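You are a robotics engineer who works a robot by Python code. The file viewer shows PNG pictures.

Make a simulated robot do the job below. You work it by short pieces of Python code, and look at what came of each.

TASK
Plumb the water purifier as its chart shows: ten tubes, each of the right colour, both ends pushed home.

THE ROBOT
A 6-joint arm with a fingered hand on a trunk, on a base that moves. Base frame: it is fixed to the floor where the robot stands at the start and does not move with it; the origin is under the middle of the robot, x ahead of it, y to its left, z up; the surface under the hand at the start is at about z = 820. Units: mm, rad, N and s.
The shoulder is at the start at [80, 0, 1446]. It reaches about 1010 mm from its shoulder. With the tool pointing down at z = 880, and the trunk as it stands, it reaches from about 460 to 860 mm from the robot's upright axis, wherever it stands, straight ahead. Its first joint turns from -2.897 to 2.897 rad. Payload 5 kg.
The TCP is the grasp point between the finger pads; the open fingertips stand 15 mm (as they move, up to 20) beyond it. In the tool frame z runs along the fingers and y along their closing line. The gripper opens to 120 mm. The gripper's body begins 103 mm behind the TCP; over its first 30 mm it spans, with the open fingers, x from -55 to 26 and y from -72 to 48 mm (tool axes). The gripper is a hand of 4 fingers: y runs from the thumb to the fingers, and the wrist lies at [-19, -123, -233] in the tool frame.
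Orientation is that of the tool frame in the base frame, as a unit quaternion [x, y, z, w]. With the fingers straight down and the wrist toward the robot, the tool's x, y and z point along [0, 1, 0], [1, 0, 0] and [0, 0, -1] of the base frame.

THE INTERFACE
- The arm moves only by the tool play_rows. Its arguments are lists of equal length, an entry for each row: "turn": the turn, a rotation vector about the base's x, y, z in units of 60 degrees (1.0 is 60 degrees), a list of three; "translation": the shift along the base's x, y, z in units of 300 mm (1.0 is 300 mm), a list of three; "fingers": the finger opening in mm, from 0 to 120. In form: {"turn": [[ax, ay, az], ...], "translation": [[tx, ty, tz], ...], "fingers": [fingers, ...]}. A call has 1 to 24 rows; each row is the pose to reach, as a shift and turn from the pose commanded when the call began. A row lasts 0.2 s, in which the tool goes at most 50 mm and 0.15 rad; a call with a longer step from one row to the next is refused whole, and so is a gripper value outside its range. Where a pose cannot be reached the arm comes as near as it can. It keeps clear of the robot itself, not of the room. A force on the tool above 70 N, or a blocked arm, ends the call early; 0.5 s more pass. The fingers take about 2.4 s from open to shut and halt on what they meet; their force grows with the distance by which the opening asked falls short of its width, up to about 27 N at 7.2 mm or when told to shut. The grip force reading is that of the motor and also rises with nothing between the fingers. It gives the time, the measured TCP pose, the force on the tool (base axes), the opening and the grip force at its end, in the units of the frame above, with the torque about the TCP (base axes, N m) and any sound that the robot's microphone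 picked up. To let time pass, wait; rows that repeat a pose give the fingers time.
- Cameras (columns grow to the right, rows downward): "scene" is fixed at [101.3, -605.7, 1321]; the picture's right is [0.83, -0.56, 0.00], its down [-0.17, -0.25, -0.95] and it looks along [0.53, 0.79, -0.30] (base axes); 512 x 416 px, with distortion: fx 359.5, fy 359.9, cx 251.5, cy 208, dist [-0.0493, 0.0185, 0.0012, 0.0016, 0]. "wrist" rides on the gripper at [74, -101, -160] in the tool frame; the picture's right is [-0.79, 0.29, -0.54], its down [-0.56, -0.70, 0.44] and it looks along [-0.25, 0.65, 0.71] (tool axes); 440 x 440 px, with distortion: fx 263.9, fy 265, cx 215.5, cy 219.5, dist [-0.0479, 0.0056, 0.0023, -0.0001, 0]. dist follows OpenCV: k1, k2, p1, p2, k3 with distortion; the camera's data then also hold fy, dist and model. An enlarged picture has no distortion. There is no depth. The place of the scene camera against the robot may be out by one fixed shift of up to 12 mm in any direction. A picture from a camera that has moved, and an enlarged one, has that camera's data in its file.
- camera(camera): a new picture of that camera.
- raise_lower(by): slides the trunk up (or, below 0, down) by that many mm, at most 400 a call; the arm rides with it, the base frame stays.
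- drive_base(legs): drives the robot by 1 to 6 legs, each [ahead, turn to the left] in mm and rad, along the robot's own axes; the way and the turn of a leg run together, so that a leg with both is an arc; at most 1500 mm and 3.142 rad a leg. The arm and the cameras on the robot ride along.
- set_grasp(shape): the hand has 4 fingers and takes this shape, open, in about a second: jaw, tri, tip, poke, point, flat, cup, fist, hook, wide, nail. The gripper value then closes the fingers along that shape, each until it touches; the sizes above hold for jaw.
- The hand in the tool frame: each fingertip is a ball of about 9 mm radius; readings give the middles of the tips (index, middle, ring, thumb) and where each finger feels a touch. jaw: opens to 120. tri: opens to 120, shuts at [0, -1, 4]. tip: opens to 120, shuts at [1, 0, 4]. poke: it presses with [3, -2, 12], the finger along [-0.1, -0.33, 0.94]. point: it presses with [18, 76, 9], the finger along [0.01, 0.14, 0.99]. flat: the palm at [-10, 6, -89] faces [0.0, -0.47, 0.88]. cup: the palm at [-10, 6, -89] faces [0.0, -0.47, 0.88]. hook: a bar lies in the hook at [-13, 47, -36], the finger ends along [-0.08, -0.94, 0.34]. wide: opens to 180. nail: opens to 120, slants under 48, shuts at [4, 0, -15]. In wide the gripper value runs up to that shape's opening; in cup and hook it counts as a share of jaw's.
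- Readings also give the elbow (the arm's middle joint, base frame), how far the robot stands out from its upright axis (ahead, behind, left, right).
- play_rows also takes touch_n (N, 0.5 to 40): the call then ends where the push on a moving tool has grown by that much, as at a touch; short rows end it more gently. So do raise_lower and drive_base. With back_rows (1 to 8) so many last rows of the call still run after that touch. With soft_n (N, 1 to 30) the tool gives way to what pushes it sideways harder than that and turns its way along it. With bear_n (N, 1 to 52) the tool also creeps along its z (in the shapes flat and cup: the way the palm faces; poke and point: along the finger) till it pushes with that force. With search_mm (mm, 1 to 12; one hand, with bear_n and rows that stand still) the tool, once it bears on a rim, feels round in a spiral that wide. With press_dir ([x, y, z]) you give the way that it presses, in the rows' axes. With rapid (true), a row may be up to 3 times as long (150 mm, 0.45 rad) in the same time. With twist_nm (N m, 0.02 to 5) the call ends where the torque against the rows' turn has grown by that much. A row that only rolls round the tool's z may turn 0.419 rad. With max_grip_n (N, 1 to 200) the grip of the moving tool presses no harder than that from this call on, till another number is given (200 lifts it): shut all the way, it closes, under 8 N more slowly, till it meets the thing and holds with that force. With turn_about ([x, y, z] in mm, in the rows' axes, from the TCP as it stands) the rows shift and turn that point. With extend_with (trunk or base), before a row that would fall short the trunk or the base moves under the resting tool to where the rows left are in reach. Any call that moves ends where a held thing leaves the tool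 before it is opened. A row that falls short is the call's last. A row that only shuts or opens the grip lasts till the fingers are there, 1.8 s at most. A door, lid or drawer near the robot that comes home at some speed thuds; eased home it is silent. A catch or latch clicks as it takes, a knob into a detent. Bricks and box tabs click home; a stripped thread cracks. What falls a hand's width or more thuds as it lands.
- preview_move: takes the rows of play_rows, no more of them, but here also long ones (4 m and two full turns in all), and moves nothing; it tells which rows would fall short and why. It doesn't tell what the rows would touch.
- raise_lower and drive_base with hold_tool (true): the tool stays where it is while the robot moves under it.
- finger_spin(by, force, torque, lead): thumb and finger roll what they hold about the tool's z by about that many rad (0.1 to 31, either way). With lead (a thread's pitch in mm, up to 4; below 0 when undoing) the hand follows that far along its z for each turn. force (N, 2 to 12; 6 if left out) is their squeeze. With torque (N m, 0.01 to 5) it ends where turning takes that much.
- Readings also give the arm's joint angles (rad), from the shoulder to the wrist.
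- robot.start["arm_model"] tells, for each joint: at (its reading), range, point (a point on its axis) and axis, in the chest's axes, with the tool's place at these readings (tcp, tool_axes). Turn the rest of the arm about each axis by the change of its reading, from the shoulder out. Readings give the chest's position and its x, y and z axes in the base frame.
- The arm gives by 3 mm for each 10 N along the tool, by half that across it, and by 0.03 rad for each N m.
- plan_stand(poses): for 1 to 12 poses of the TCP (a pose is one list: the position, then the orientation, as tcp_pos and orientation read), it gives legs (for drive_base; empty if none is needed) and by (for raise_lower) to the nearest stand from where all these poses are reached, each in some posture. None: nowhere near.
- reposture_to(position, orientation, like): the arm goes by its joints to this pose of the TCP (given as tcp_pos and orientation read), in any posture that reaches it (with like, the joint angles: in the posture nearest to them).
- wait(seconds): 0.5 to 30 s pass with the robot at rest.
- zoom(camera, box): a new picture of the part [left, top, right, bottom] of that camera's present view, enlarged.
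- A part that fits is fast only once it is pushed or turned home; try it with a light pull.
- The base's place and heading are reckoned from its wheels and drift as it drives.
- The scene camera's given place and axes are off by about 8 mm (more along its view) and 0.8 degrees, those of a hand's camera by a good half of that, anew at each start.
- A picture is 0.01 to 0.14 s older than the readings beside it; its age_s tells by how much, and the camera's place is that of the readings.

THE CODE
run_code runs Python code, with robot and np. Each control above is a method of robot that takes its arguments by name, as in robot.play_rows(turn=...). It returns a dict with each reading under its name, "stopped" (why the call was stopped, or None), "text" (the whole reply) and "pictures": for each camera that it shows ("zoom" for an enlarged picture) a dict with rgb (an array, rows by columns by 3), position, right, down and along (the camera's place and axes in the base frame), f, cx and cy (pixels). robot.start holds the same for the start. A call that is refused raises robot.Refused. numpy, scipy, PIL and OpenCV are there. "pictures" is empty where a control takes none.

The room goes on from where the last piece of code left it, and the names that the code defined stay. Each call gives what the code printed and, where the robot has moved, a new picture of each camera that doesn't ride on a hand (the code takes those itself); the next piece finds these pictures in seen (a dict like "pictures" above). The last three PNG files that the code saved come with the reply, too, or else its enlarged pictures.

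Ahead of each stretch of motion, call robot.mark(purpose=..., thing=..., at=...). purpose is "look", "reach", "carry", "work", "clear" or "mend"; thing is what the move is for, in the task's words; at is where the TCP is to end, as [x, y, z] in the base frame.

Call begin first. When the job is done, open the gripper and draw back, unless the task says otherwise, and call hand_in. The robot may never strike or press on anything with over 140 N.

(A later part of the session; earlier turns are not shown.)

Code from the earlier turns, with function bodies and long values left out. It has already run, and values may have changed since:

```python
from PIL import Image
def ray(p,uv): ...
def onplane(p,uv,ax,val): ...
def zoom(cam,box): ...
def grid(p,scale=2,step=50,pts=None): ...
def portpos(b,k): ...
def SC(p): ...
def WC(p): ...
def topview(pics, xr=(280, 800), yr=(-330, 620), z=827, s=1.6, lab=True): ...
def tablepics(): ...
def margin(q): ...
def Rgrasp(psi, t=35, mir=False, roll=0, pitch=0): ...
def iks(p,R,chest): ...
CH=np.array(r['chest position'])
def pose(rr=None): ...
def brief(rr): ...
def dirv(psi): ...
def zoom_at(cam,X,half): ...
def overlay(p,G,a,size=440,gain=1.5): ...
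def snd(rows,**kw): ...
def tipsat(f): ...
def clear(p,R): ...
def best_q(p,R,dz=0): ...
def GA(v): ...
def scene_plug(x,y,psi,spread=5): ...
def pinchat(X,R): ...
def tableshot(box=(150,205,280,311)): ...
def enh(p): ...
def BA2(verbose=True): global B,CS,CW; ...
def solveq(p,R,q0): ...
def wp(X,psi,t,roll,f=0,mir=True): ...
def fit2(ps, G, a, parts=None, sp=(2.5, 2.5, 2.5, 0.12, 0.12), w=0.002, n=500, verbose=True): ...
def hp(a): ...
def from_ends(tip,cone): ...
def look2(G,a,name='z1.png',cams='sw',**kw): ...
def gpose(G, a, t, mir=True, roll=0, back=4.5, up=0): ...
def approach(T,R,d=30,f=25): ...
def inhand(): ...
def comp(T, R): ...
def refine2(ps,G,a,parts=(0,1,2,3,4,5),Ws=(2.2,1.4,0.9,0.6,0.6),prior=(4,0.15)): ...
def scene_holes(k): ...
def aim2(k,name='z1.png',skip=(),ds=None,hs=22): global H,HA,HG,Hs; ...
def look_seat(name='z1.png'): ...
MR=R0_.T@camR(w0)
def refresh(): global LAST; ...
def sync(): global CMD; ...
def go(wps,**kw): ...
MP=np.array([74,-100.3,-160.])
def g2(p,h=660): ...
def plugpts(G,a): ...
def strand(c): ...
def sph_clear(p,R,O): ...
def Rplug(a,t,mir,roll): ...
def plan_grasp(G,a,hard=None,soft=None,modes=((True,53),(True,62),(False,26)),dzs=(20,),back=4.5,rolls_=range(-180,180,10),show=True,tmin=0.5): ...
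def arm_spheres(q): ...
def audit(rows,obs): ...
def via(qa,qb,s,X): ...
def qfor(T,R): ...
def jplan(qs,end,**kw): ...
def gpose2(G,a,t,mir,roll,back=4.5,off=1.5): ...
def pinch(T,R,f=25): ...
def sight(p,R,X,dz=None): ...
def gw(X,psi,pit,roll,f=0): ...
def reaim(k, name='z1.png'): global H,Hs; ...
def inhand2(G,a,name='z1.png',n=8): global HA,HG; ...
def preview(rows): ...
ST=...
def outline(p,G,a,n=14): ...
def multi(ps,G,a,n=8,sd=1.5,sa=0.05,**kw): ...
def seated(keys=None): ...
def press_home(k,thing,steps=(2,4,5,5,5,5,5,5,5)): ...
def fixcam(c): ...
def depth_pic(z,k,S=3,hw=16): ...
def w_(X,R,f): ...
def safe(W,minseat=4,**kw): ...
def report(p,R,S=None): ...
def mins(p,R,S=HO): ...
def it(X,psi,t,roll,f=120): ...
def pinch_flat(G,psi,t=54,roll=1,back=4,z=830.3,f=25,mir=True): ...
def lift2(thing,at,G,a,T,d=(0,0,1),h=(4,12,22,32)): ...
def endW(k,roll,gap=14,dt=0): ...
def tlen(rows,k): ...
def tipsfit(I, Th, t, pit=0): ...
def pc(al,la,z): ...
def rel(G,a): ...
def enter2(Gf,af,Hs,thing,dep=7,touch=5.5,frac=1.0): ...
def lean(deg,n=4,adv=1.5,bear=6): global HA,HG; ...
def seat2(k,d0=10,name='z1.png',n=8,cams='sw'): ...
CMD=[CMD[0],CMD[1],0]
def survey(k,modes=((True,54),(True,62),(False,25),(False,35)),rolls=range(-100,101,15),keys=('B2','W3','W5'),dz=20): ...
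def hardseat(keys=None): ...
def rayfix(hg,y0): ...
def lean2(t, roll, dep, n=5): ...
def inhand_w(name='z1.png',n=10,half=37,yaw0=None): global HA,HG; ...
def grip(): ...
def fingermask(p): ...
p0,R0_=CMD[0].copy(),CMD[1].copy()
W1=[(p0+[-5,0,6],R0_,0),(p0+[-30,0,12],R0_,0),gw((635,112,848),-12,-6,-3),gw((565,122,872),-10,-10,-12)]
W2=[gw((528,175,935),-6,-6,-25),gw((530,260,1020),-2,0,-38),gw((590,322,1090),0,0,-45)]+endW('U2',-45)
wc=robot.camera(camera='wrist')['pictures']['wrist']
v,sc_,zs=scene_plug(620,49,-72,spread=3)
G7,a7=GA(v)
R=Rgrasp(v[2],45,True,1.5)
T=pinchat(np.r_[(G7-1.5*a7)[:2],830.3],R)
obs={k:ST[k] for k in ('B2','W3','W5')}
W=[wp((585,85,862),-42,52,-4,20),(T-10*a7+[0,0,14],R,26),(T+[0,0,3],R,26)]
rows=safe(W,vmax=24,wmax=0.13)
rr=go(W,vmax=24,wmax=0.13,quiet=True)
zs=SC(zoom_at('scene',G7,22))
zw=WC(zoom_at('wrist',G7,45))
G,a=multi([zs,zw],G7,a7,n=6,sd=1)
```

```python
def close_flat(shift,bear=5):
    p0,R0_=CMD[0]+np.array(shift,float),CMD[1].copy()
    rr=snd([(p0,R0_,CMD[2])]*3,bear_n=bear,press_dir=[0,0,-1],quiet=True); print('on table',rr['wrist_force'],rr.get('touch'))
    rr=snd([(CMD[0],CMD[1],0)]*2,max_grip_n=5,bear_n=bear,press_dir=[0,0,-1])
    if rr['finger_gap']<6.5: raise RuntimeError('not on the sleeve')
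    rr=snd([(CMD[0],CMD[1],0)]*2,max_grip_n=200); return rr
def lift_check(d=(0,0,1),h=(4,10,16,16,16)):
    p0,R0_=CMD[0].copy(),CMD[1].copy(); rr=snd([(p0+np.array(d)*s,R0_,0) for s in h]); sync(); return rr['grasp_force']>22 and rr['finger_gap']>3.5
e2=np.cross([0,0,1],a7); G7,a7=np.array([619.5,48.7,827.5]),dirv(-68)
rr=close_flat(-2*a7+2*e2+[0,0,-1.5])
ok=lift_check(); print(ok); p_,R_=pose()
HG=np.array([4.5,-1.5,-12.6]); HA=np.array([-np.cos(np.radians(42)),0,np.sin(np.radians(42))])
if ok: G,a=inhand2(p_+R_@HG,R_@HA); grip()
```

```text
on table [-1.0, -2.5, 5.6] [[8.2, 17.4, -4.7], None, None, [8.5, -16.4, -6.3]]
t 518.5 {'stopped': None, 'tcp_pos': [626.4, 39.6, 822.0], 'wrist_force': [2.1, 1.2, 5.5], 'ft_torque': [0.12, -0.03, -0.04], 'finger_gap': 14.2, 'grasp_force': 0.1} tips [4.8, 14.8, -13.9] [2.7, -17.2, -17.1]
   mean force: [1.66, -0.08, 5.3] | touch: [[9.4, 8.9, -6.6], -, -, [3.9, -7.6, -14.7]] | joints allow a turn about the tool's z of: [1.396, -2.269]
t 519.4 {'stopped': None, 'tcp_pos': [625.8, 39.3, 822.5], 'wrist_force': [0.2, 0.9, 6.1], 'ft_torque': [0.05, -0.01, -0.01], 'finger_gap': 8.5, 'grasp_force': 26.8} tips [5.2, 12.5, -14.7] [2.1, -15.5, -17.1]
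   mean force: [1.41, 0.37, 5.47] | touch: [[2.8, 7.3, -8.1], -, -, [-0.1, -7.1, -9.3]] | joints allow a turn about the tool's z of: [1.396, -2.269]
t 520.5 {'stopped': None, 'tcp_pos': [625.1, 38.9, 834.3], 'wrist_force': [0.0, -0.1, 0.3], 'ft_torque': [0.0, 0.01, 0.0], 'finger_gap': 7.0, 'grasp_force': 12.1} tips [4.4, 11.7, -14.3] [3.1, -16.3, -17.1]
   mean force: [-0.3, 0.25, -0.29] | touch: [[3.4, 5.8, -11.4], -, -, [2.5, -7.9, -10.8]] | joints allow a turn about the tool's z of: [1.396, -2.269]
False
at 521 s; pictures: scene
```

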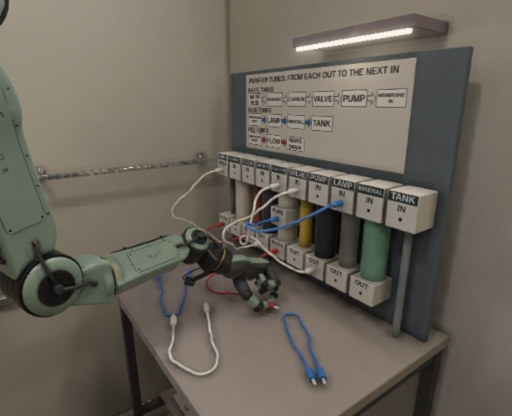

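```python
zs=SC(zoom_at('scene',np.array([640,-5,823]),22)); im=zs['rgb'].astype(float); bl_=(im[...,2]>1.5*im[...,0])&(im[...,2]>70)
vs,us=np.where(bl_); P=np.array([onplane(zs,(u,v),2,823.5) for u,v in zip(us[::40],vs[::40])]); ap=P[(P[:,0]>636)&(P[:,0]<646)&(P[:,1]>-12)]; print('apex',ap.mean(0))
p_,R_=pose(); HG=np.array([5.3,-1.0,-12.2]); HA=np.array([-np.cos(np.radians(43)),0,np.sin(np.radians(43))])
Gn=np.r_[ap.mean(0)[:2]+1.5*dirv(-82)[:2],833.6]; w=gw(Gn,-82,2,1.5); print(w[0],np.degrees(np.arccos(-w[1][2,2])))
robot.mark(purpose='mend',thing='second red tube: seat its plug deeper in the pinch',at=w[0].tolist())
W=[(w[0]+[-4,16,7],w[1],0),(w[0]+[0,0,4],w[1],0),w]; safe(W,vmax=18); rr=go(W,vmax=18,wmax=0.1,quiet=True); brief(rr)
assert rr['finger_gap']>4
rr=snd([(CMD[0],CMD[1],16)]); refresh()
zs=SC(zoom_at('scene',Gn,20)); zw=WC(zoom_at('wrist',Gn,42))
G,a=fit2([zs,zw],Gn,dirv(-82),sp=(3,2,2,0.08,0.15),n=1200); G,a=multi([zs,zw],G,a,n=6,sd=1.5); rel(G,a); p_,R_=pose(); HG,HA=R_.T@(G-p_),R_.T@a; grip()
```

```text
apex [641.18   4.94 823.5 ]
[644.24  -8.64 828.75] 45.0202911200021
rows 6 ik True joint margin 1.02 max dq 0.07 q [-0.29  0.15  1.33 -0.91 -0.96  0.22] clear table/board/wall [  8.  49. 493.]
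seated plugs 21.4 board 48.7
settled by [ 1.29  1.   -0.07]
t 522.1 {'stopped': None, 'tcp_pos': [644.8, -9.9, 829.7], 'wrist_force': [-0.2, 0.8, 0.3], 'ft_torque': [0.0, 0.05, 0.0], 'finger_gap': 7.0, 'grasp_force': 12.3} tips [4.4, 11.7, -14.3] [3.1, -16.3, -17.1]
   touch: [[3.6, 6.8, -10.8], -, -, [2.8, -9.2, -10.5]] | joints allow a turn about the tool's z of: [1.047, -2.094]
t 523.6 {'stopped': None, 'tcp_pos': [644.6, -9.9, 829.7], 'wrist_force': [0.6, 0.5, -0.3], 'ft_torque': [-0.04, 0.0, -0.02], 'finger_gap': 17.4, 'grasp_force': 0.1} tips [4.0, 17.8, -15.3] [2.9, -18.3, -15.4]
   mean force: [0.15, 0.05, 0.0] | joints allow a turn about the tool's z of: [1.047, -2.094]
plug G [645.18   1.91 832.95] heading -76.3 pitch 8.0 scores [0.66, 0.58]
    [112, 113] [645.9    3.99 831.89] [-64.4   1.2] tip z 832.5
    [112, 113] [645.9    3.99 831.89] [-64.4   1.2] tip z 832.5
    [112, 112] [645.9    3.99 831.89] [-64.4   1.2] tip z 832.5
tips along/side/up [[3.9, 15.2, 6.1], [-6.2, -19.4, 6.2]]
in hand [  7.4   2.  -10.6] t 44.2 yaw 17.5 back 1.3 off 6.2
at 524 s; pictures: scene, z1.png
```

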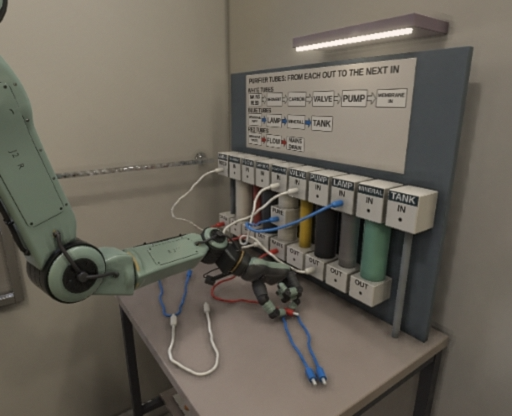

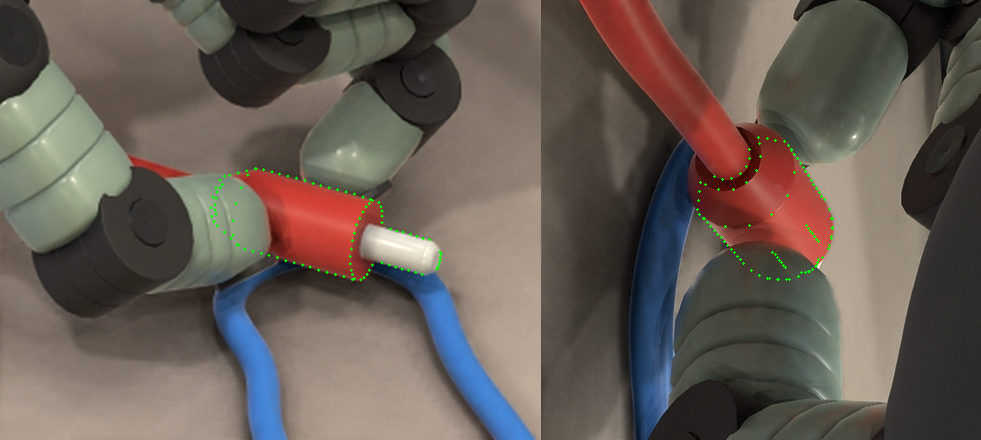

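```python
G7,a7=G.copy(),a.copy(); T,R=gpose2(G7,a7,55,True,-3,back=2.5,off=0.5); Tc,Rc=comp(T,R); print((T+tipsat(17)@R.T).round(1))
rows=safe([(Tc,Rc,19)],vmax=8,wmax=0.12); rr=snd(rows); refresh()
zs=SC(zoom_at('scene',G7,20)); zw=WC(zoom_at('wrist',G7,42)); G,a=multi([zs,zw],G7,a7,n=5,sd=1); rel(G,a); p_,R_=pose(); HG,HA=R_.T@(G-p_),R_.T@a; grip()
```

```text
[[661.2  14.3 830.7]
 [627.3  -2.6 834.1]]
rows 6 ik True joint margin 1.07 max dq 0.06 q [-0.27  0.08  1.34 -0.98 -0.73 -0.03] clear table/board/wall [  3.  51. 509.]
seated plugs 22.0 board 51.4
t 525.4 {'stopped': None, 'tcp_pos': [650.6, -6.1, 827.6], 'wrist_force': [0.2, 0.7, 1.9], 'ft_torque': [-0.01, 0.05, -0.03], 'finger_gap': 19.4, 'grasp_force': 0.1} tips [4.0, 17.8, -15.3] [2.2, -20.0, -16.7]
   joints allow a turn about the tool's z of: [1.222, -2.094]
    [123, 26] [646.73   4.62 832.05] [-63.5   2.5] tip z 833.4
    [123, 24] [646.74   4.64 832.04] [-63.5   2.5] tip z 833.3
    [123, 24] [646.73   4.63 832.04] [-63.5   2.5] tip z 833.4
tips along/side/up [[-4.0, 16.9, -0.9], [-4.7, -20.8, 3.2]]
in hand [  1.4   1.  -11.9] t 53.9 yaw 0.9 back 4.2 off 0.4
at 525 s; pictures: scene, z1.png
```

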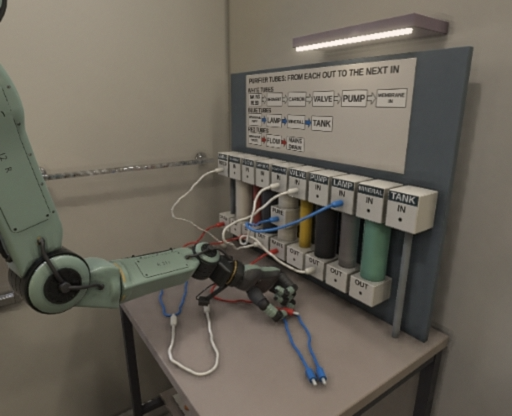

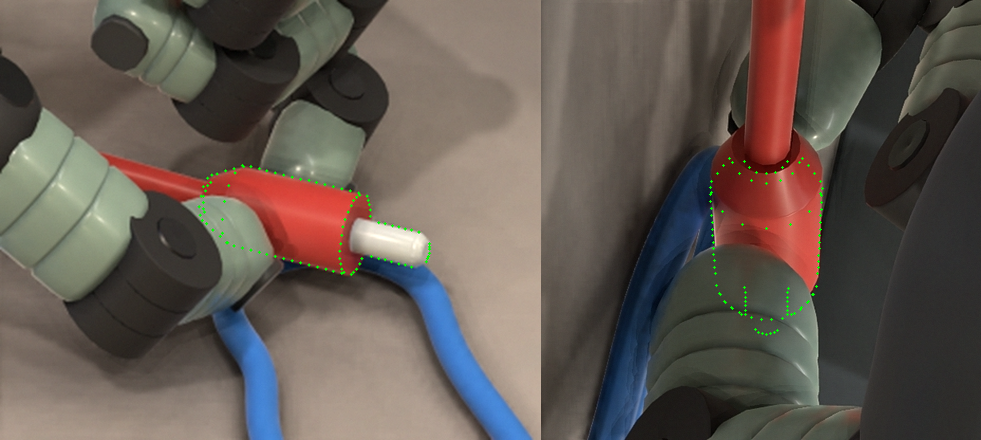

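```python
e2=np.cross([0,0,1],a); T1=CMD[0]+0.8*a+1.7*e2; R1=CMD[1]
rr=snd([(T1,R1,19),(T1,R1,0),(T1,R1,0)],max_grip_n=5); assert rr['finger_gap']>6.5
rr=snd([(T1,R1,0)]*2,max_grip_n=200)
robot.mark(purpose='carry',thing='second red tube: plug to FLOW IN',at=[718,331,1106])
ok=lift_check(d=(-0.5,0.5,1),h=(3,9,16,22,22)); p_,R_=pose(); HG=np.array([2.5,-1.5,-12.6]); HA=np.array([-np.cos(np.radians(53)),0,np.sin(np.radians(53))])
G,a=inhand2(p_+R_@HG,R_@HA); grip(); print(ok)
```

```text
t 527.2 {'stopped': None, 'tcp_pos': [652.0, -7.7, 826.9], 'wrist_force': [1.2, -1.1, 2.5], 'ft_torque': [0.0, -0.02, 0.02], 'finger_gap': 10.7, 'grasp_force': 5.0} tips [5.4, 13.2, -15.5] [2.1, -17.2, -16.7]
   mean force: [1.4, -0.13, 2.35] | touch: [[4.5, 6.4, -15.2], -, -, [3.5, -8.7, -15.7]] | joints allow a turn about the tool's z of: [1.047, -1.92]
t 528.1 {'stopped': None, 'tcp_pos': [651.9, -7.3, 827.4], 'wrist_force': [0.9, 1.1, 3.7], 'ft_torque': [0.02, 0.01, -0.01], 'finger_gap': 7.8, 'grasp_force': 27.4} tips [6.3, 14.0, -13.8] [2.9, -14.7, -16.5]
   mean force: [1.28, -0.03, 3.26] | touch: [[1.9, 7.2, -10.4], -, -, [-1.3, -8.1, -12.2]] | joints allow a turn about the tool's z of: [1.047, -1.92]
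t 529.4 {'stopped': None, 'tcp_pos': [640.7, 3.0, 849.4], 'wrist_force': [-0.3, 0.1, -1.2], 'ft_torque': [0.02, 0.01, 0.0], 'finger_gap': 5.8, 'grasp_force': 11.3} tips [5.4, 11.8, -13.0] [1.4, -16.0, -16.4]
   touch: [[3.4, 6.3, -13.0], -, -, [1.7, -7.6, -15.4]] | joints allow a turn about the tool's z of: [1.396, -2.094]
    [119, 20] [  2.41   0.5  -14.74] [50.7   1.64]
    [82, 17] [  2.48   0.73 -14.54] [53.88  7.85]
    [55, 43] [  2.09   2.71 -12.41] [51.4   7.13]
in hand [  2.4   0.5 -14.7] t 50.7 yaw 1.6 back 1.4 off -0.4
False
at 529 s; pictures: scene, z1.png
```

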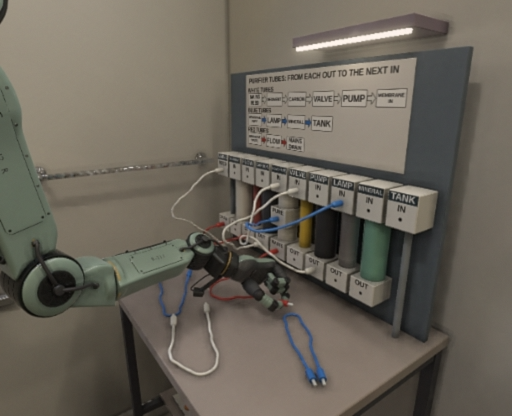

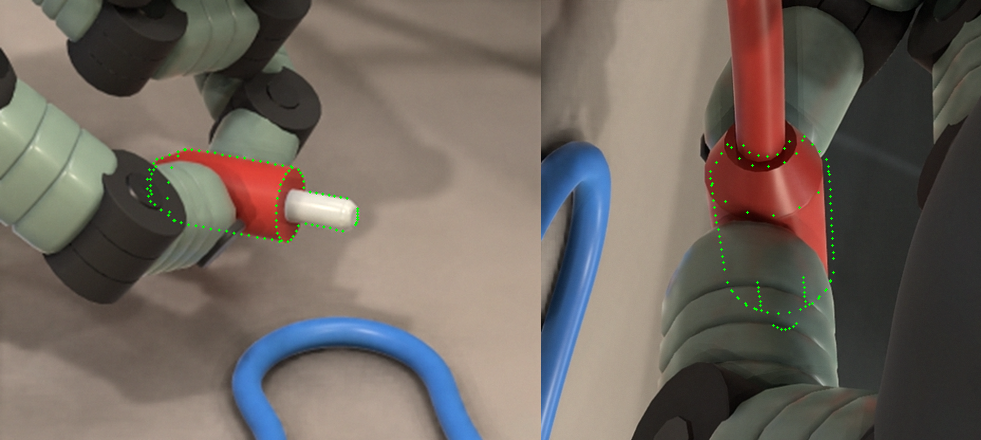

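```python
HG=np.array([3.0,-0.5,-14.6]); 
W1=[gw((590,50,866),-50,-4,-2),gw((548,110,885),-28,-6,-12),gw((528,175,935),-10,-4,-25)]
obs={k:ST[k] for k in ('B2','W3','W5')}; obs['seat']=hardseat()
rows=safe(W1,vmax=30,wmax=0.13); audit(rows,obs); rr=go(W1,vmax=30,wmax=0.13,quiet=True); brief(rr)
tz=np.mean([rr['touch'][0][2],rr['touch'][3][2]]); print(tz)
if rr['finger_gap']>4.5 and (rr['grasp_force']>22 or tz<-12):
    W2=[gw((530,260,1020),-2,0,-38),gw((590,322,1090),0,0,-45)]+endW('U2',-45)
    ROLL=-45; safe(W2,vmax=32,wmax=0.12); rr=go(W2,vmax=32,wmax=0.12,quiet=True); brief(rr); sync(); Gf,af=aim2('U2'); grip()
Image.fromarray(tableshot((150,130,350,292))).save('b.png')
```

```text
rows 11 ik True joint margin 0.57 max dq 0.22 q [-0.49 -0.08  1.99 -0.12 -1.19 -1.35] clear table/board/wall [ 27.  77. 413.]
seated plugs 36.1 board 76.7
audit (mm,row,part) {'B2': (28, 2, 13), 'W3': (18, 6, 12), 'W5': (11, 0, 12), 'seat': (49, 0, 11)} forearm low 960
settled by [1.78 0.41 0.35]
t 532.1 {'stopped': None, 'tcp_pos': [538.7, 168.7, 928.2], 'wrist_force': [0.3, -0.5, 0.3], 'ft_torque': [-0.02, -0.05, -0.01], 'finger_gap': 6.4, 'grasp_force': 12.1} tips [5.4, 10.9, -14.3] [-0.1, -14.9, -18.2]
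   touch: [[4.4, 5.8, -15.5], -, -, [0.1, -8.0, -15.7]] | joints allow a turn about the tool's z of: [3.491, -1.571]
-15.6
rows 13 ik True joint margin 0.37 max dq 0.10 q [-0.66  0.65  1.44 -0.35 -1.49 -1.58] clear table/board/wall [102.  25. 191.]
seated plugs 62.7 board 23.6
settled by [ 0.45  1.54 -0.47]
t 536.1 {'stopped': None, 'tcp_pos': [718.6, 330.2, 1106.9], 'wrist_force': [-0.3, -0.4, 0.1], 'ft_torque': [0.04, 0.01, 0.01], 'finger_gap': 5.0, 'grasp_force': 11.9} tips [9.3, 9.7, -14.5] [-2.6, -13.1, -18.9]
   touch: [[7.2, 7.1, -16.8], -, -, [0.4, -6.6, -19.3]] | joints allow a turn about the tool's z of: [2.793, -1.222]
holes [('U3', 1.44, [-0.0, 0.0]), ('L1', 1.18, [-0.0, 0.0])] fix [ 0.3  -0.42  0.5 ] [-0.05 -0.06 -0.02] sd [1.12 0.39 0.48]
scene holes [('U3', 1.0, [-0.1, 0.1, -0.0])]
    [29, 8] tip-hole [-14.64   4.89   2.07] axis deg [ 7.03 -2.26]
    [33, 1] tip-hole [-17.18  -6.58   2.58] axis deg [-11.23   0.21]
    [31, 2] tip-hole [-11.84   2.8    1.22] axis deg [6.52 0.85]
    [29, 2] tip-hole [-11.31   0.42   1.23] axis deg [-0.57 -1.11]
in hand [  2.29  -0.58 -15.8 ] t 47.3 yaw 8.3
in hand [  2.3  -0.6 -15.8] t 47.3 yaw 8.3 back 0.6 off -1.2
at 546 s; pictures: scene, z1.png, b.png
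```

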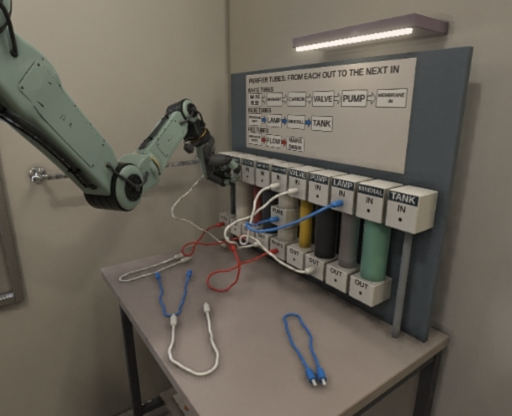

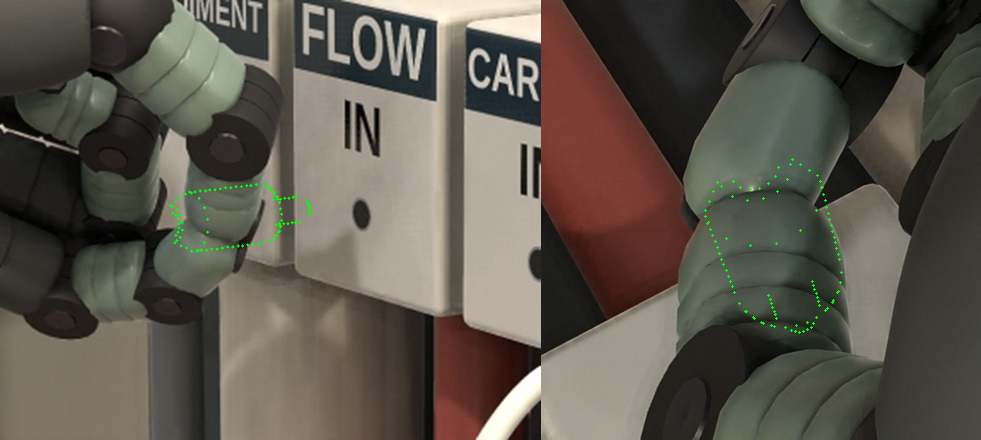

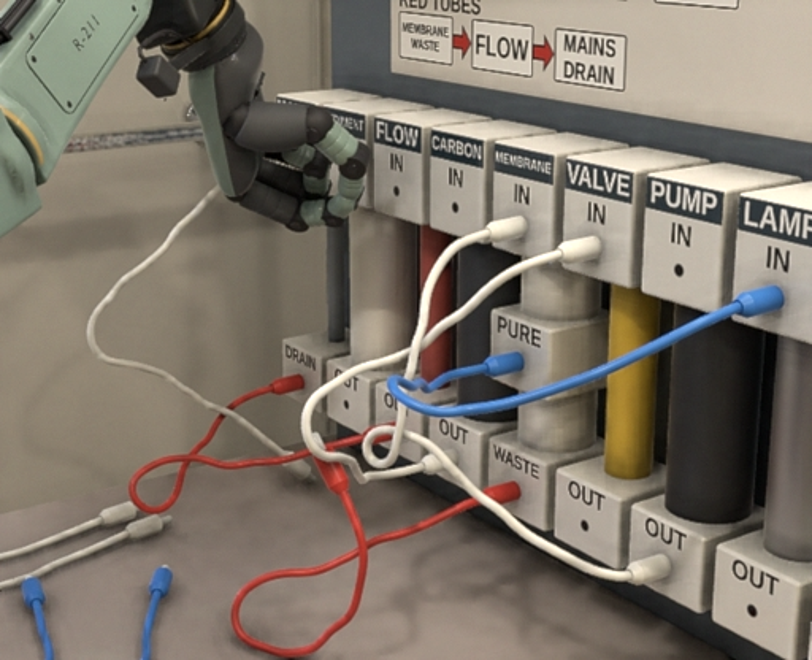

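```python
rr=robot.wait(seconds=0.5); LAST=rr; brief(rr); sync()
zsA=SC(zoom('scene',[170,205,300,311])); grid(zsA,2,25).save('a.png'); wcA=WC(robot.camera(camera='wrist')['pictures']['wrist']); grid(wcA,2,25).save('b.png')
```

```text
t 548.9 {'stopped': None, 'tcp_pos': [718.6, 330.2, 1106.7], 'wrist_force': [-0.2, 0.0, -0.2], 'ft_torque': [-0.02, -0.01, 0.0], 'finger_gap': 0.0, 'grasp_force': 27.1} tips [6.1, 4.1, -15.0] [1.0, -8.1, -17.2]
   mean force: [0.28, 0.15, 0.2]
at 551 s; pictures: scene, a.png, b.png
```

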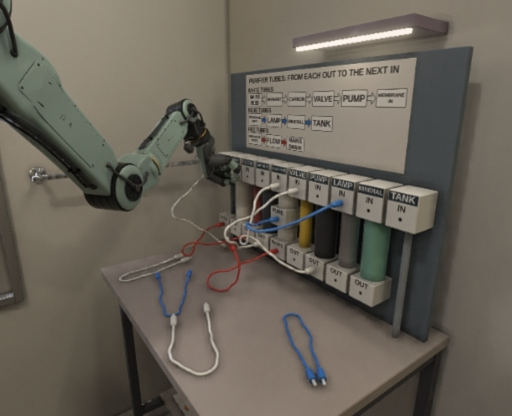

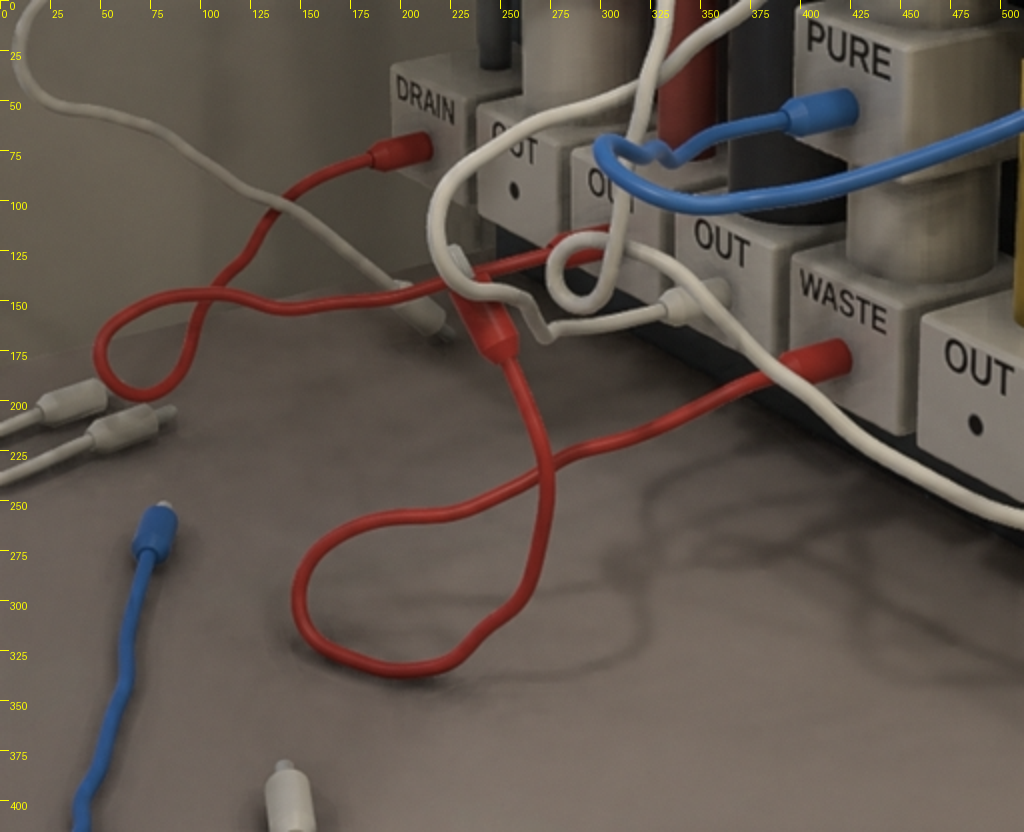

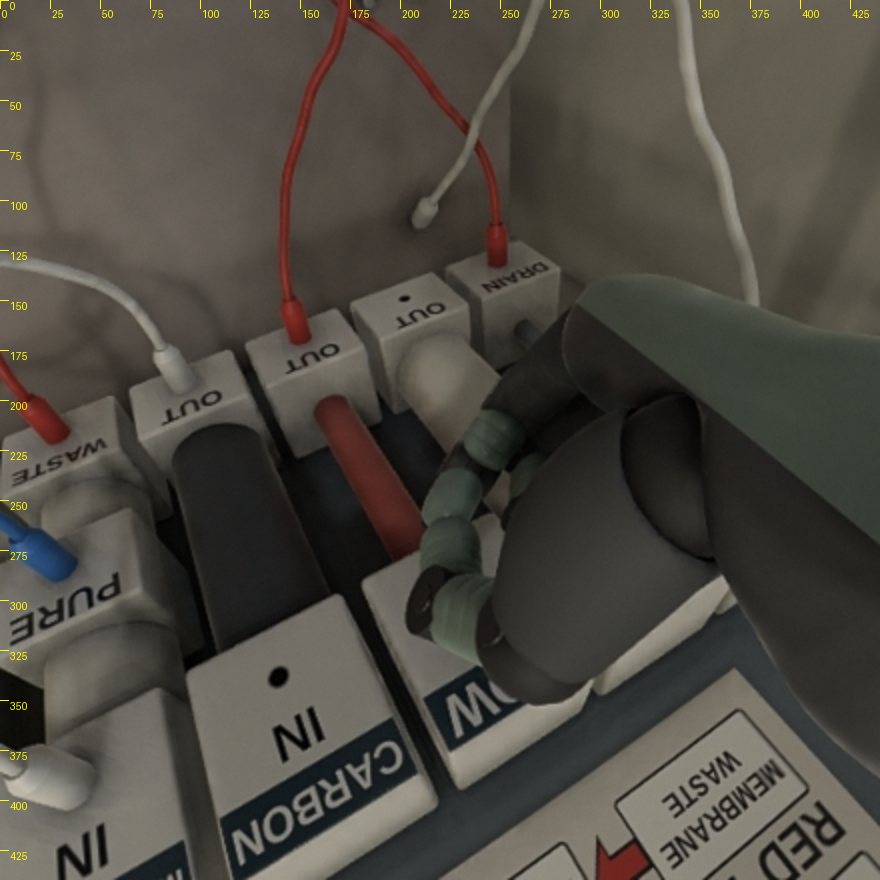

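```python
zs=SC(zoom_at('scene',np.array([612,205,940]),14)); grid(zs,2,25).save('a.png')
o,v=ray(zsA,(238,146)); d=ST['W3'][:,:3]-o; s=d@v; e_=np.linalg.norm(d-s[:,None]*v,axis=1); j=np.argsort(e_)[:3]; print(ST['W3'][j,:3],e_[j],s[j])
for dd in (10,20,40):
    Gq=o+v*(s[j[0]]+dd); print(Gq)
zw=WC(zoom('wrist',[0,60,110,170])); Image.fromarray(enh(zw)).save('b.png')
print([ (j['range']) for j in robot.start['arm_model']['joints']] if 'joints' in robot.start['arm_model'] else robot.start['arm_model'])
```

```text
[[599.03 196.04 965.39]
 [594.71 193.65 968.16]
 [602.72 198.23 962.41]] [0.95 1.99 3.16] [993.85 988.85 998.46]
[603.   204.4  961.49]
[607.79 212.37 957.81]
[617.39 228.3  950.45]
{'at': [-0.86045, 0.49655, 0.0, 1.49767, -0.47386, -1.54113, 0.76358], 'range': [[-2.86234, 2.86234], [-1.15192, 2.16421], [0.0, 0.0], [0.03491, 2.56563], [-2.86234, 2.86234], [-2.00713, 2.00713], [-3.00197, 3.00197]], 'point': [[79.9, -0.2, 105.1], [79.9, -0.2, 0.1], [117.8, 43.9, -107.3], [228.6, 172.7, -339.4], [303.6, 259.9, -330.0], [441.0, 419.6, -235.0], [483.1, 419.7, -290.9]], 'axis': [[0.0001, 0.0001, -1.0], [0.7582, -0.6521, 0.0], [0.0, 0.0, 0.0], [0.7582, -0.6521, 0.0], [0.5945, 0.6911, 0.411], [0.5523, -0.7224, 0.416], [0.6019, 0.0002, -0.7986]], 'slides': [False, False, False, False, False, False, False], 'tcp': [563.9, 439.2, -468.0], 'tool_axes': [[-0.0001, 1.0, 0.0002], [1.0, 0.0001, 0.0001], [0.0001, 0.0002, -1.0]]}
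at 554 s; pictures: a.png, b.png
```

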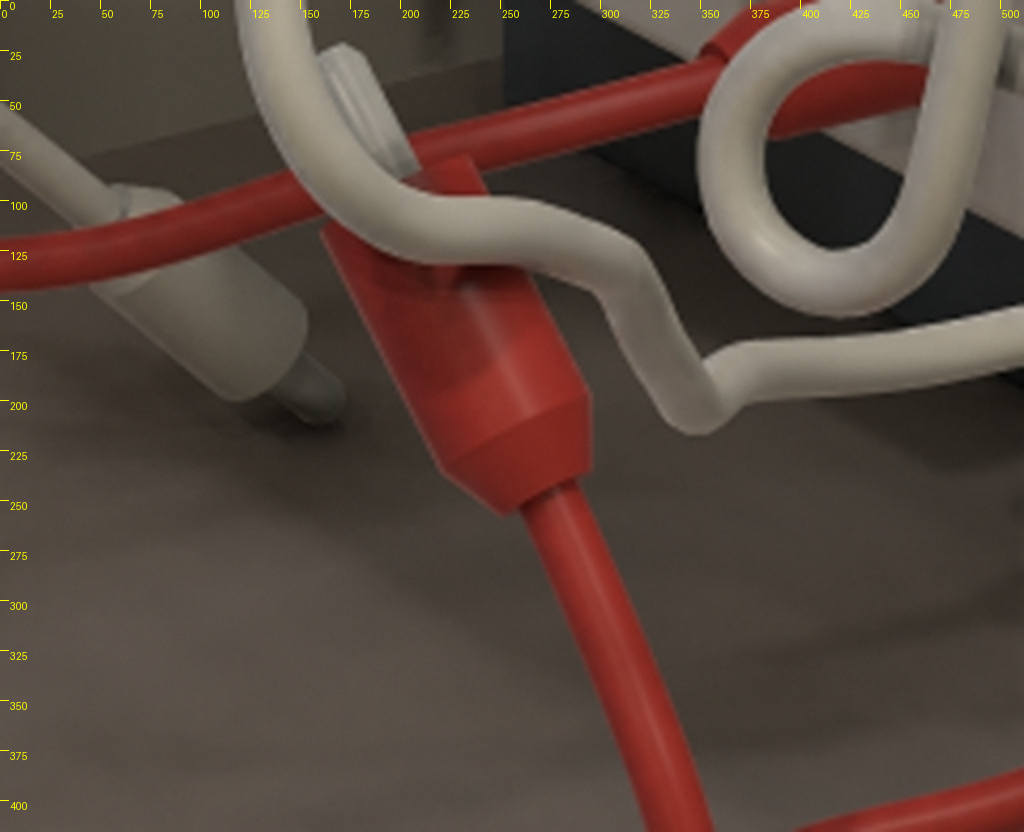

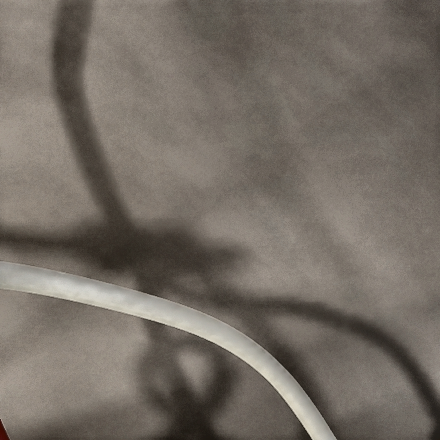

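```python
Gq=np.array([612,218,945.]); aq=np.array([-0.155,0.6,0.79]); aq/=np.linalg.norm(aq)
p_,R_=pose()
for cand in [wp((600,290,1110),0,50,-45,26),wp((570,280,1100),0,40,-45,26),wp((560,300,1080),-20,35,-30,26)]:
    c=cand[0]+cand[1]@MP; d=(cand[1]@MR).T@(Gq-c); print(cand[0].round(0),215+264*d[0]/d[2],219+264*d[1]/d[2],np.linalg.norm(d))
hard=hardseat(); soft=np.vstack([ST[k] for k in ('W3','W5','B2')])
out=plan_grasp(Gq,aq,hard,soft,modes=((False,25),(False,10),(False,40),(True,45)),dzs=(20,),back=2,rolls_=range(-180,180,15))
```

```text
[ 614.  285. 1105.] 89.79911282179624 191.918121547118 313.7511050361369
[ 583.  273. 1093.] 126.27873551579479 230.3729897561439 333.3710408821434
[ 569.  291. 1071.] 133.6260554062652 289.4655640632393 333.5725275329664
std 25 roll -45 dz 20 table 5 board 94 hard 63(11) soft -9(26) z [ 0.43  0.9  -0.06] ([-0.17, 0.05, 1.09, 2.59, -0.74, -1.47], 0.27)
std 25 roll -30 dz 20 table 39 board 82 hard 57(11) soft -9(26) z [ 0.22  0.96 -0.15] ([-0.06, 0.07, 1.18, 2.03, -0.77, -0.9], 0.83)
std 25 roll -15 dz 20 table 69 board 72 hard 53(3) soft -14(4) z [-0.01  0.98 -0.21] ([0.01, 0.14, 1.18, 1.66, -0.96, -0.51], 1.05)
std 25 roll 0 dz 20 table 79 board 63 hard 45(3) soft -20(30) z [-0.24  0.94 -0.23] ([0.05, 0.27, 1.08, 1.46, -1.19, -0.31], 0.82)
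std 25 roll 15 dz 20 table 73 board 48 hard 31(27) soft -16(14) z [-0.46  0.86 -0.21] ([0.06, 0.43, 0.88, 1.34, -1.4, -0.23], 0.61)
std 25 roll 30 dz 20 table 66 board 37 hard 12(27) soft -10(15) z [-0.66  0.74 -0.15] ([0.04, 0.73, 0.36, 1.24, -1.53, -0.34], 0.32)
std 10 roll -45 dz 20 table 56 board 98 hard 70(3) soft -12(3) z [ 0.51  0.81 -0.29] ([-0.23, -0.06, 1.38, 2.48, -0.35, -1.48], 0.39)
std 10 roll -30 dz 20 table 90 board 83 hard 57(3) soft -17(4) z [ 0.28  0.88 -0.39] ([-0.1, -0.02, 1.45, 1.57, -0.55, -0.58], 1.12)
std 10 roll -15 dz 20 table 90 board 73 hard 47(3) soft -19(27) z [ 0.03  0.89 -0.45] ([-0.02, 0.08, 1.43, 1.28, -0.86, -0.28], 1.14)
std 10 roll 0 dz 20 table 87 board 63 hard 34(3) soft -32(15) z [-0.22  0.85 -0.47] ([0.02, 0.22, 1.32, 1.16, -1.16, -0.17], 0.85)
std 10 roll 15 dz 20 table 82 board 48 hard 19(4) soft -49(16) z [-0.46  0.76 -0.45] ([0.03, 0.38, 1.12, 1.1, -1.4, -0.15], 0.61)
std 10 roll 30 dz 20 table 76 board 35 hard 1(17) soft -42(17) z [-0.67  0.63 -0.39] ([0.01, 0.6, 0.77, 1.04, -1.57, -0.21], 0.44)
std 40 roll -15 dz 20 table 13 board 69 hard 52(3) soft -16(4) z [-0.05  1.    0.05] ([0.01, 0.26, 0.83, 1.99, -1.14, -0.71], 0.8)
std 40 roll 0 dz 20 table 36 board 60 hard 37(3) soft -11(30) z [-0.25  0.97  0.03] ([0.05, 0.36, 0.76, 1.75, -1.28, -0.47], 0.72)
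std 40 roll 15 dz 20 table 52 board 48 hard 21(3) soft -9(14) z [-0.44  0.9   0.05] ([0.06, 0.54, 0.5, 1.58, -1.44, -0.37], 0.47)
mir 45 roll -105 dz 20 table 3 board 130 hard 98(0) soft -8(1) z [0.59 0.45 0.67] ([-0.08, 0.13, 0.98, 2.04, -1.12, 1.41], 0.82)
mir 45 roll -90 dz 20 table 33 board 123 hard 97(5) soft -5(1) z [0.58 0.6  0.56] ([0.0, 0.18, 1.02, 1.77, -1.28, 1.75], 0.73)
mir 45 roll -75 dz 20 table 42 board 103 hard 74(18) soft -10(6) z [0.52 0.73 0.44] ([0.05, 0.28, 0.96, 1.6, -1.48, 1.97], 0.53)
mir 45 roll -60 dz 20 table 53 board 68 hard 41(18) soft -6(6) z [0.41 0.85 0.34] ([0.06, 0.43, 0.77, 1.48, -1.67, 2.08], 0.34)
at 554 s; pictures: none, as the robot has not moved
```

```python
topview(tablepics(),xr=(480,700),yr=(-290,30),s=4).save('a.png')
tiles=[]
for x,y,psi in ((545,-186,-117),(562,-197,-119)):
    v,sc_,zp=scene_plug(x,y,psi,spread=2); tiles.append(np.array(overlay(zp,*GA(v))))
Image.fromarray(np.hstack(tiles)).save('z1.png')
```

```text
scene plug [ 543.02 -186.82 -114.09   -0.2 ] score 0.89
scene plug [ 561.24 -197.15 -121.43   -0.36] score 0.88
at 564 s; pictures: a.png, z1.png
```

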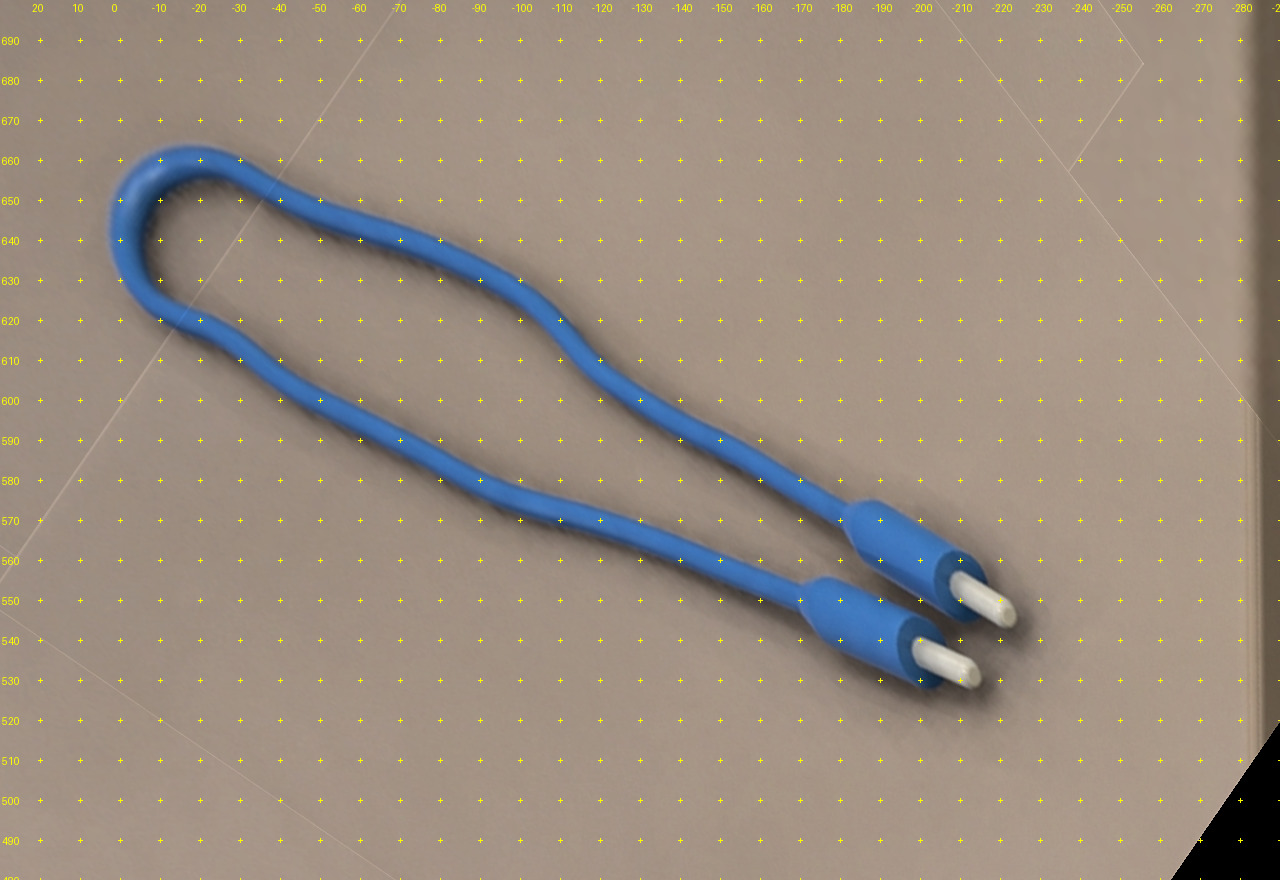

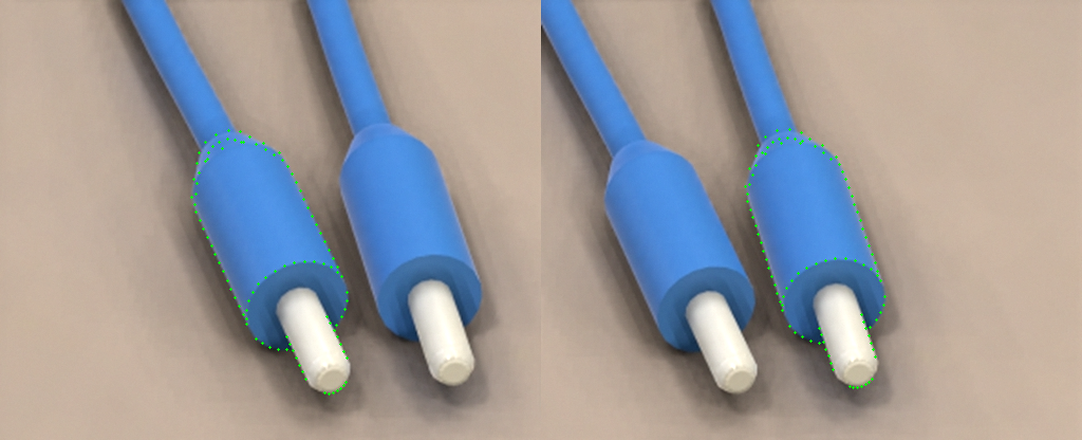

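```python
def allq(T,R,dz): return [(q.round(2).tolist(),round(float(margin(q)),2)) for q in iks(T,R,CH+[0,0,dz])]
for X in ((500,-160,830),(545,-187,830)):
    for psi in (-180,-150,-130,-110,-90,-60,-30,0,30):
        R=Rgrasp(psi,25,False,0); T=pinchat(X,R)
        print(X[:2],psi,'clear',np.round(clear(T,R)[1]),[(dz,[x for x in allq(T,R,dz) if x[1]>-0.15]) for dz in (20,110)])
for k in ('L8','U9','L7','U8'):
    for roll in (-15,0,15,30):
        R=Rgrasp(0,26,False,roll); T=pinchat(portpos(B,k)-[19,0,0],R); print(k,roll,[(dz,best_q(T,R,dz)) for dz in (20,110)])
```

```text
(500, -160) -180 clear 106.0 [(20, [([0.49, 0.81, 0.27, 0.39, -1.74, -1.98], 0.24), ([0.49, 0.81, 0.27, -2.75, 1.74, 1.16], 0.11)]), (110, [])]
(500, -160) -150 clear 60.0 [(20, []), (110, [])]
(500, -160) -130 clear 37.0 [(20, []), (110, [])]
(500, -160) -110 clear 50.0 [(20, [([0.17, 0.62, 0.64, 2.9, 1.99, 0.32], -0.03)]), (110, [])]
(500, -160) -90 clear 85.0 [(20, [([0.09, 0.47, 0.92, -0.44, -2.01, -3.14], -0.14), ([0.09, 0.47, 0.92, 2.7, 2.01, 0.0], -0.0)]), (110, [])]
(500, -160) -60 clear 143.0 [(20, [([0.0, 0.24, 1.27, -0.67, -1.88, 2.68], 0.13), ([0.0, 0.24, 1.27, 2.47, 1.88, -0.46], 0.13)]), (110, [([0.0, 0.33, 0.84, -0.64, -1.62, 2.88], 0.12), ([0.0, 0.33, 0.84, 2.51, 1.62, -0.26], 0.36)])]
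(500, -160) -30 clear 192.0 [(20, [([-0.01, 0.01, 1.55, -0.76, -1.58, 2.25], 0.43), ([-0.01, 0.01, 1.55, 2.38, 1.58, -0.89], 0.43)]), (110, [([-0.01, 0.07, 1.21, -0.78, -1.38, 2.45], 0.55), ([-0.01, 0.07, 1.21, 2.36, 1.38, -0.69], 0.5)])]
(500, -160) 0 clear 245.0 [(20, [([0.12, -0.17, 1.74, -0.66, -1.15, 1.75], 0.83), ([0.12, -0.17, 1.74, 2.48, 1.15, -1.39], 0.38)]), (110, [([0.12, -0.11, 1.41, -0.76, -0.94, 1.95], 1.04), ([0.12, -0.11, 1.41, 2.38, 0.94, -1.19], 0.48)])]
(500, -160) 30 clear 230.0 [(20, [([0.4, -0.23, 1.79, -0.13, -0.81, 0.85], 0.77)]), (110, [([0.4, -0.18, 1.47, -0.18, -0.54, 0.92], 0.97), ([0.4, -0.18, 1.47, 2.96, 0.54, -2.22], -0.1)])]
(545, -187) -180 clear 80.0 [(20, []), (110, [])]
(545, -187) -150 clear 27.0 [(20, []), (110, [])]
(545, -187) -130 clear 6.0 [(20, []), (110, [])]
(545, -187) -110 clear 2.0 [(20, []), (110, [])]
(545, -187) -90 clear 43.0 [(20, [([0.13, 0.69, 0.52, -0.44, -1.83, -3.09], -0.09), ([0.12, 0.69, 0.52, 2.7, 1.83, 0.05], 0.16)]), (110, [])]
(545, -187) -60 clear 96.0 [(20, [([0.05, 0.37, 1.07, -0.68, -1.8, 2.68], 0.21), ([0.05, 0.37, 1.07, 2.46, 1.8, -0.46], 0.21)]), (110, [([0.05, 0.55, 0.47, -0.66, -1.46, 2.94], 0.06), ([0.05, 0.55, 0.47, 2.48, 1.46, -0.2], 0.38)])]
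(545, -187) -30 clear 146.0 [(20, [([0.06, 0.13, 1.41, -0.76, -1.52, 2.22], 0.49), ([0.06, 0.13, 1.41, 2.38, 1.52, -0.92], 0.48)]), (110, [([0.06, 0.2, 1.04, -0.8, -1.31, 2.43], 0.57), ([0.06, 0.2, 1.04, 2.35, 1.3, -0.71], 0.52)])]
(545, -187) 0 clear 202.0 [(20, [([0.18, -0.05, 1.62, -0.63, -1.11, 1.69], 0.89), ([0.18, -0.05, 1.62, 2.51, 1.11, -1.45], 0.36)]), (110, [([0.18, 0.01, 1.29, -0.75, -0.9, 1.9], 1.1), ([0.18, 0.01, 1.29, 2.39, 0.9, -1.24], 0.47)])]
(545, -187) 30 clear 195.0 [(20, [([0.42, -0.11, 1.68, -0.11, -0.82, 0.82], 0.89)]), (110, [([0.42, -0.05, 1.35, -0.15, -0.54, 0.87], 1.1), ([0.42, -0.05, 1.35, 2.99, 0.54, -2.27], -0.13)])]
L8 -15 [(20, ([-0.08, 0.42, 1.11, -0.98, -1.25, 1.94], 0.76)), (110, ([-0.08, 0.54, 0.63, -1.12, -1.07, 2.28], 0.59))]
L8 0 [(20, ([0.01, 0.41, 1.24, -0.68, -1.27, 1.8], 0.74)), (110, ([0.01, 0.46, 0.89, -0.77, -1.04, 2.02], 0.85))]
L8 15 [(20, ([0.1, 0.41, 1.31, -0.38, -1.31, 1.7], 0.7)), (110, ([0.1, 0.44, 0.99, -0.43, -1.05, 1.82], 0.96))]
L8 30 [(20, ([0.21, 0.44, 1.3, -0.09, -1.35, 1.62], 0.66)), (110, ([0.21, 0.46, 0.99, -0.1, -1.07, 1.65], 0.93))]
U9 -15 [(20, ([0.07, 0.49, 1.6, -0.84, -1.48, 1.4], 0.52)), (110, ([0.07, 0.42, 1.43, -0.87, -1.33, 1.58], 0.68))]
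U9 0 [(20, ([0.15, 0.54, 1.63, -0.58, -1.62, 1.38], 0.39)), (110, ([0.15, 0.46, 1.49, -0.58, -1.43, 1.51], 0.58))]
U9 15 [(20, ([0.24, 0.59, 1.62, -0.31, -1.73, 1.41], 0.28)), (110, ([0.24, 0.5, 1.49, -0.31, -1.52, 1.48], 0.48))]
U9 30 [(20, ([0.34, 0.64, 1.56, -0.04, -1.81, 1.47], 0.2)), (110, ([0.34, 0.55, 1.44, -0.04, -1.6, 1.48], 0.41))]
L7 -15 [(20, ([-0.22, 0.45, 1.05, -1.0, -1.36, 2.03], 0.65)), (110, ([-0.22, 0.6, 0.51, -1.12, -1.16, 2.4], 0.47))]
L7 0 [(20, ([-0.14, 0.42, 1.22, -0.72, -1.36, 1.92], 0.65)), (110, ([-0.14, 0.48, 0.86, -0.79, -1.13, 2.14], 0.83))]
L7 15 [(20, ([-0.04, 0.41, 1.32, -0.43, -1.37, 1.83], 0.64)), (110, ([-0.04, 0.43, 1.01, -0.47, -1.12, 1.96], 0.89))]
L7 30 [(20, ([0.07, 0.41, 1.35, -0.14, -1.39, 1.76], 0.62)), (110, ([0.07, 0.43, 1.05, -0.16, -1.11, 1.8], 0.89))]
U8 -15 [(20, ([-0.08, 0.49, 1.6, -0.91, -1.58, 1.48], 0.43)), (110, ([-0.08, 0.42, 1.43, -0.92, -1.44, 1.67], 0.57))]
U8 0 [(20, ([0.01, 0.52, 1.66, -0.65, -1.69, 1.47], 0.32)), (110, ([0.01, 0.44, 1.51, -0.64, -1.51, 1.61], 0.5))]
U8 15 [(20, ([0.1, 0.56, 1.67, -0.38, -1.79, 1.51], 0.22)), (110, ([0.1, 0.47, 1.55, -0.37, -1.59, 1.59], 0.42))]
U8 30 [(20, ([0.21, 0.59, 1.65, -0.09, -1.86, 1.58], 0.15)), (110, ([0.21, 0.5, 1.53, -0.09, -1.64, 1.6], 0.36))]
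at 564 s; pictures: none, as the robot has not moved
```

```python
W=[wp((660,325,1112),0,48,-45,20),wp((545,260,1095),0,40,-32,26)]
c=W[-1][0]+W[-1][1]@MP; d=(W[-1][1]@MR).T@(Gq-c); print(215+264*d[0]/d[2],219+264*d[1]/d[2],np.linalg.norm(d))
obs={k:ST[k] for k in ('B2','W3','W5')}; obs['seat']=hardseat()
rows=safe(W,vmax=38); audit(rows,obs)
robot.mark(purpose='mend',thing='second red tube: go back for the plug that slipped',at=W[-1][0].tolist())
rr=go(W,vmax=38,quiet=True); brief(rr)
zsA=SC(zoom('scene',[190,215,290,296])); grid(zsA,2,25).save('a.png'); zwA=WC(zoom_at('wrist',Gq,100)); grid(zwA,2,25).save('b.png')
```

```text
129.55868396978042 258.1125189300118 335.68560505601727
rows 8 ik True joint margin 0.19 max dq 0.12 q [-0.63  0.32  2.07 -0.16 -1.82 -1.43] clear table/board/wall [250.  32. 191.]
seated plugs 67.3 board 31.2
audit (mm,row,part) {'B2': (155, 7, 5), 'W3': (95, 7, 1), 'W5': (110, 4, 5), 'seat': (73, 0, 12)} forearm low 1098
t 566.1 {'stopped': None, 'tcp_pos': [555.6, 253.6, 1085.7], 'wrist_force': [0.2, 0.4, 0.9], 'ft_torque': [-0.01, -0.01, 0.0], 'finger_gap': 24.9, 'grasp_force': 0.1} tips [4.4, 23.1, -14.3] [3.4, -23.0, -15.8]
   joints allow a turn about the tool's z of: [3.142, -0.349]
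at 566 s; pictures: scene, a.png, b.png
```

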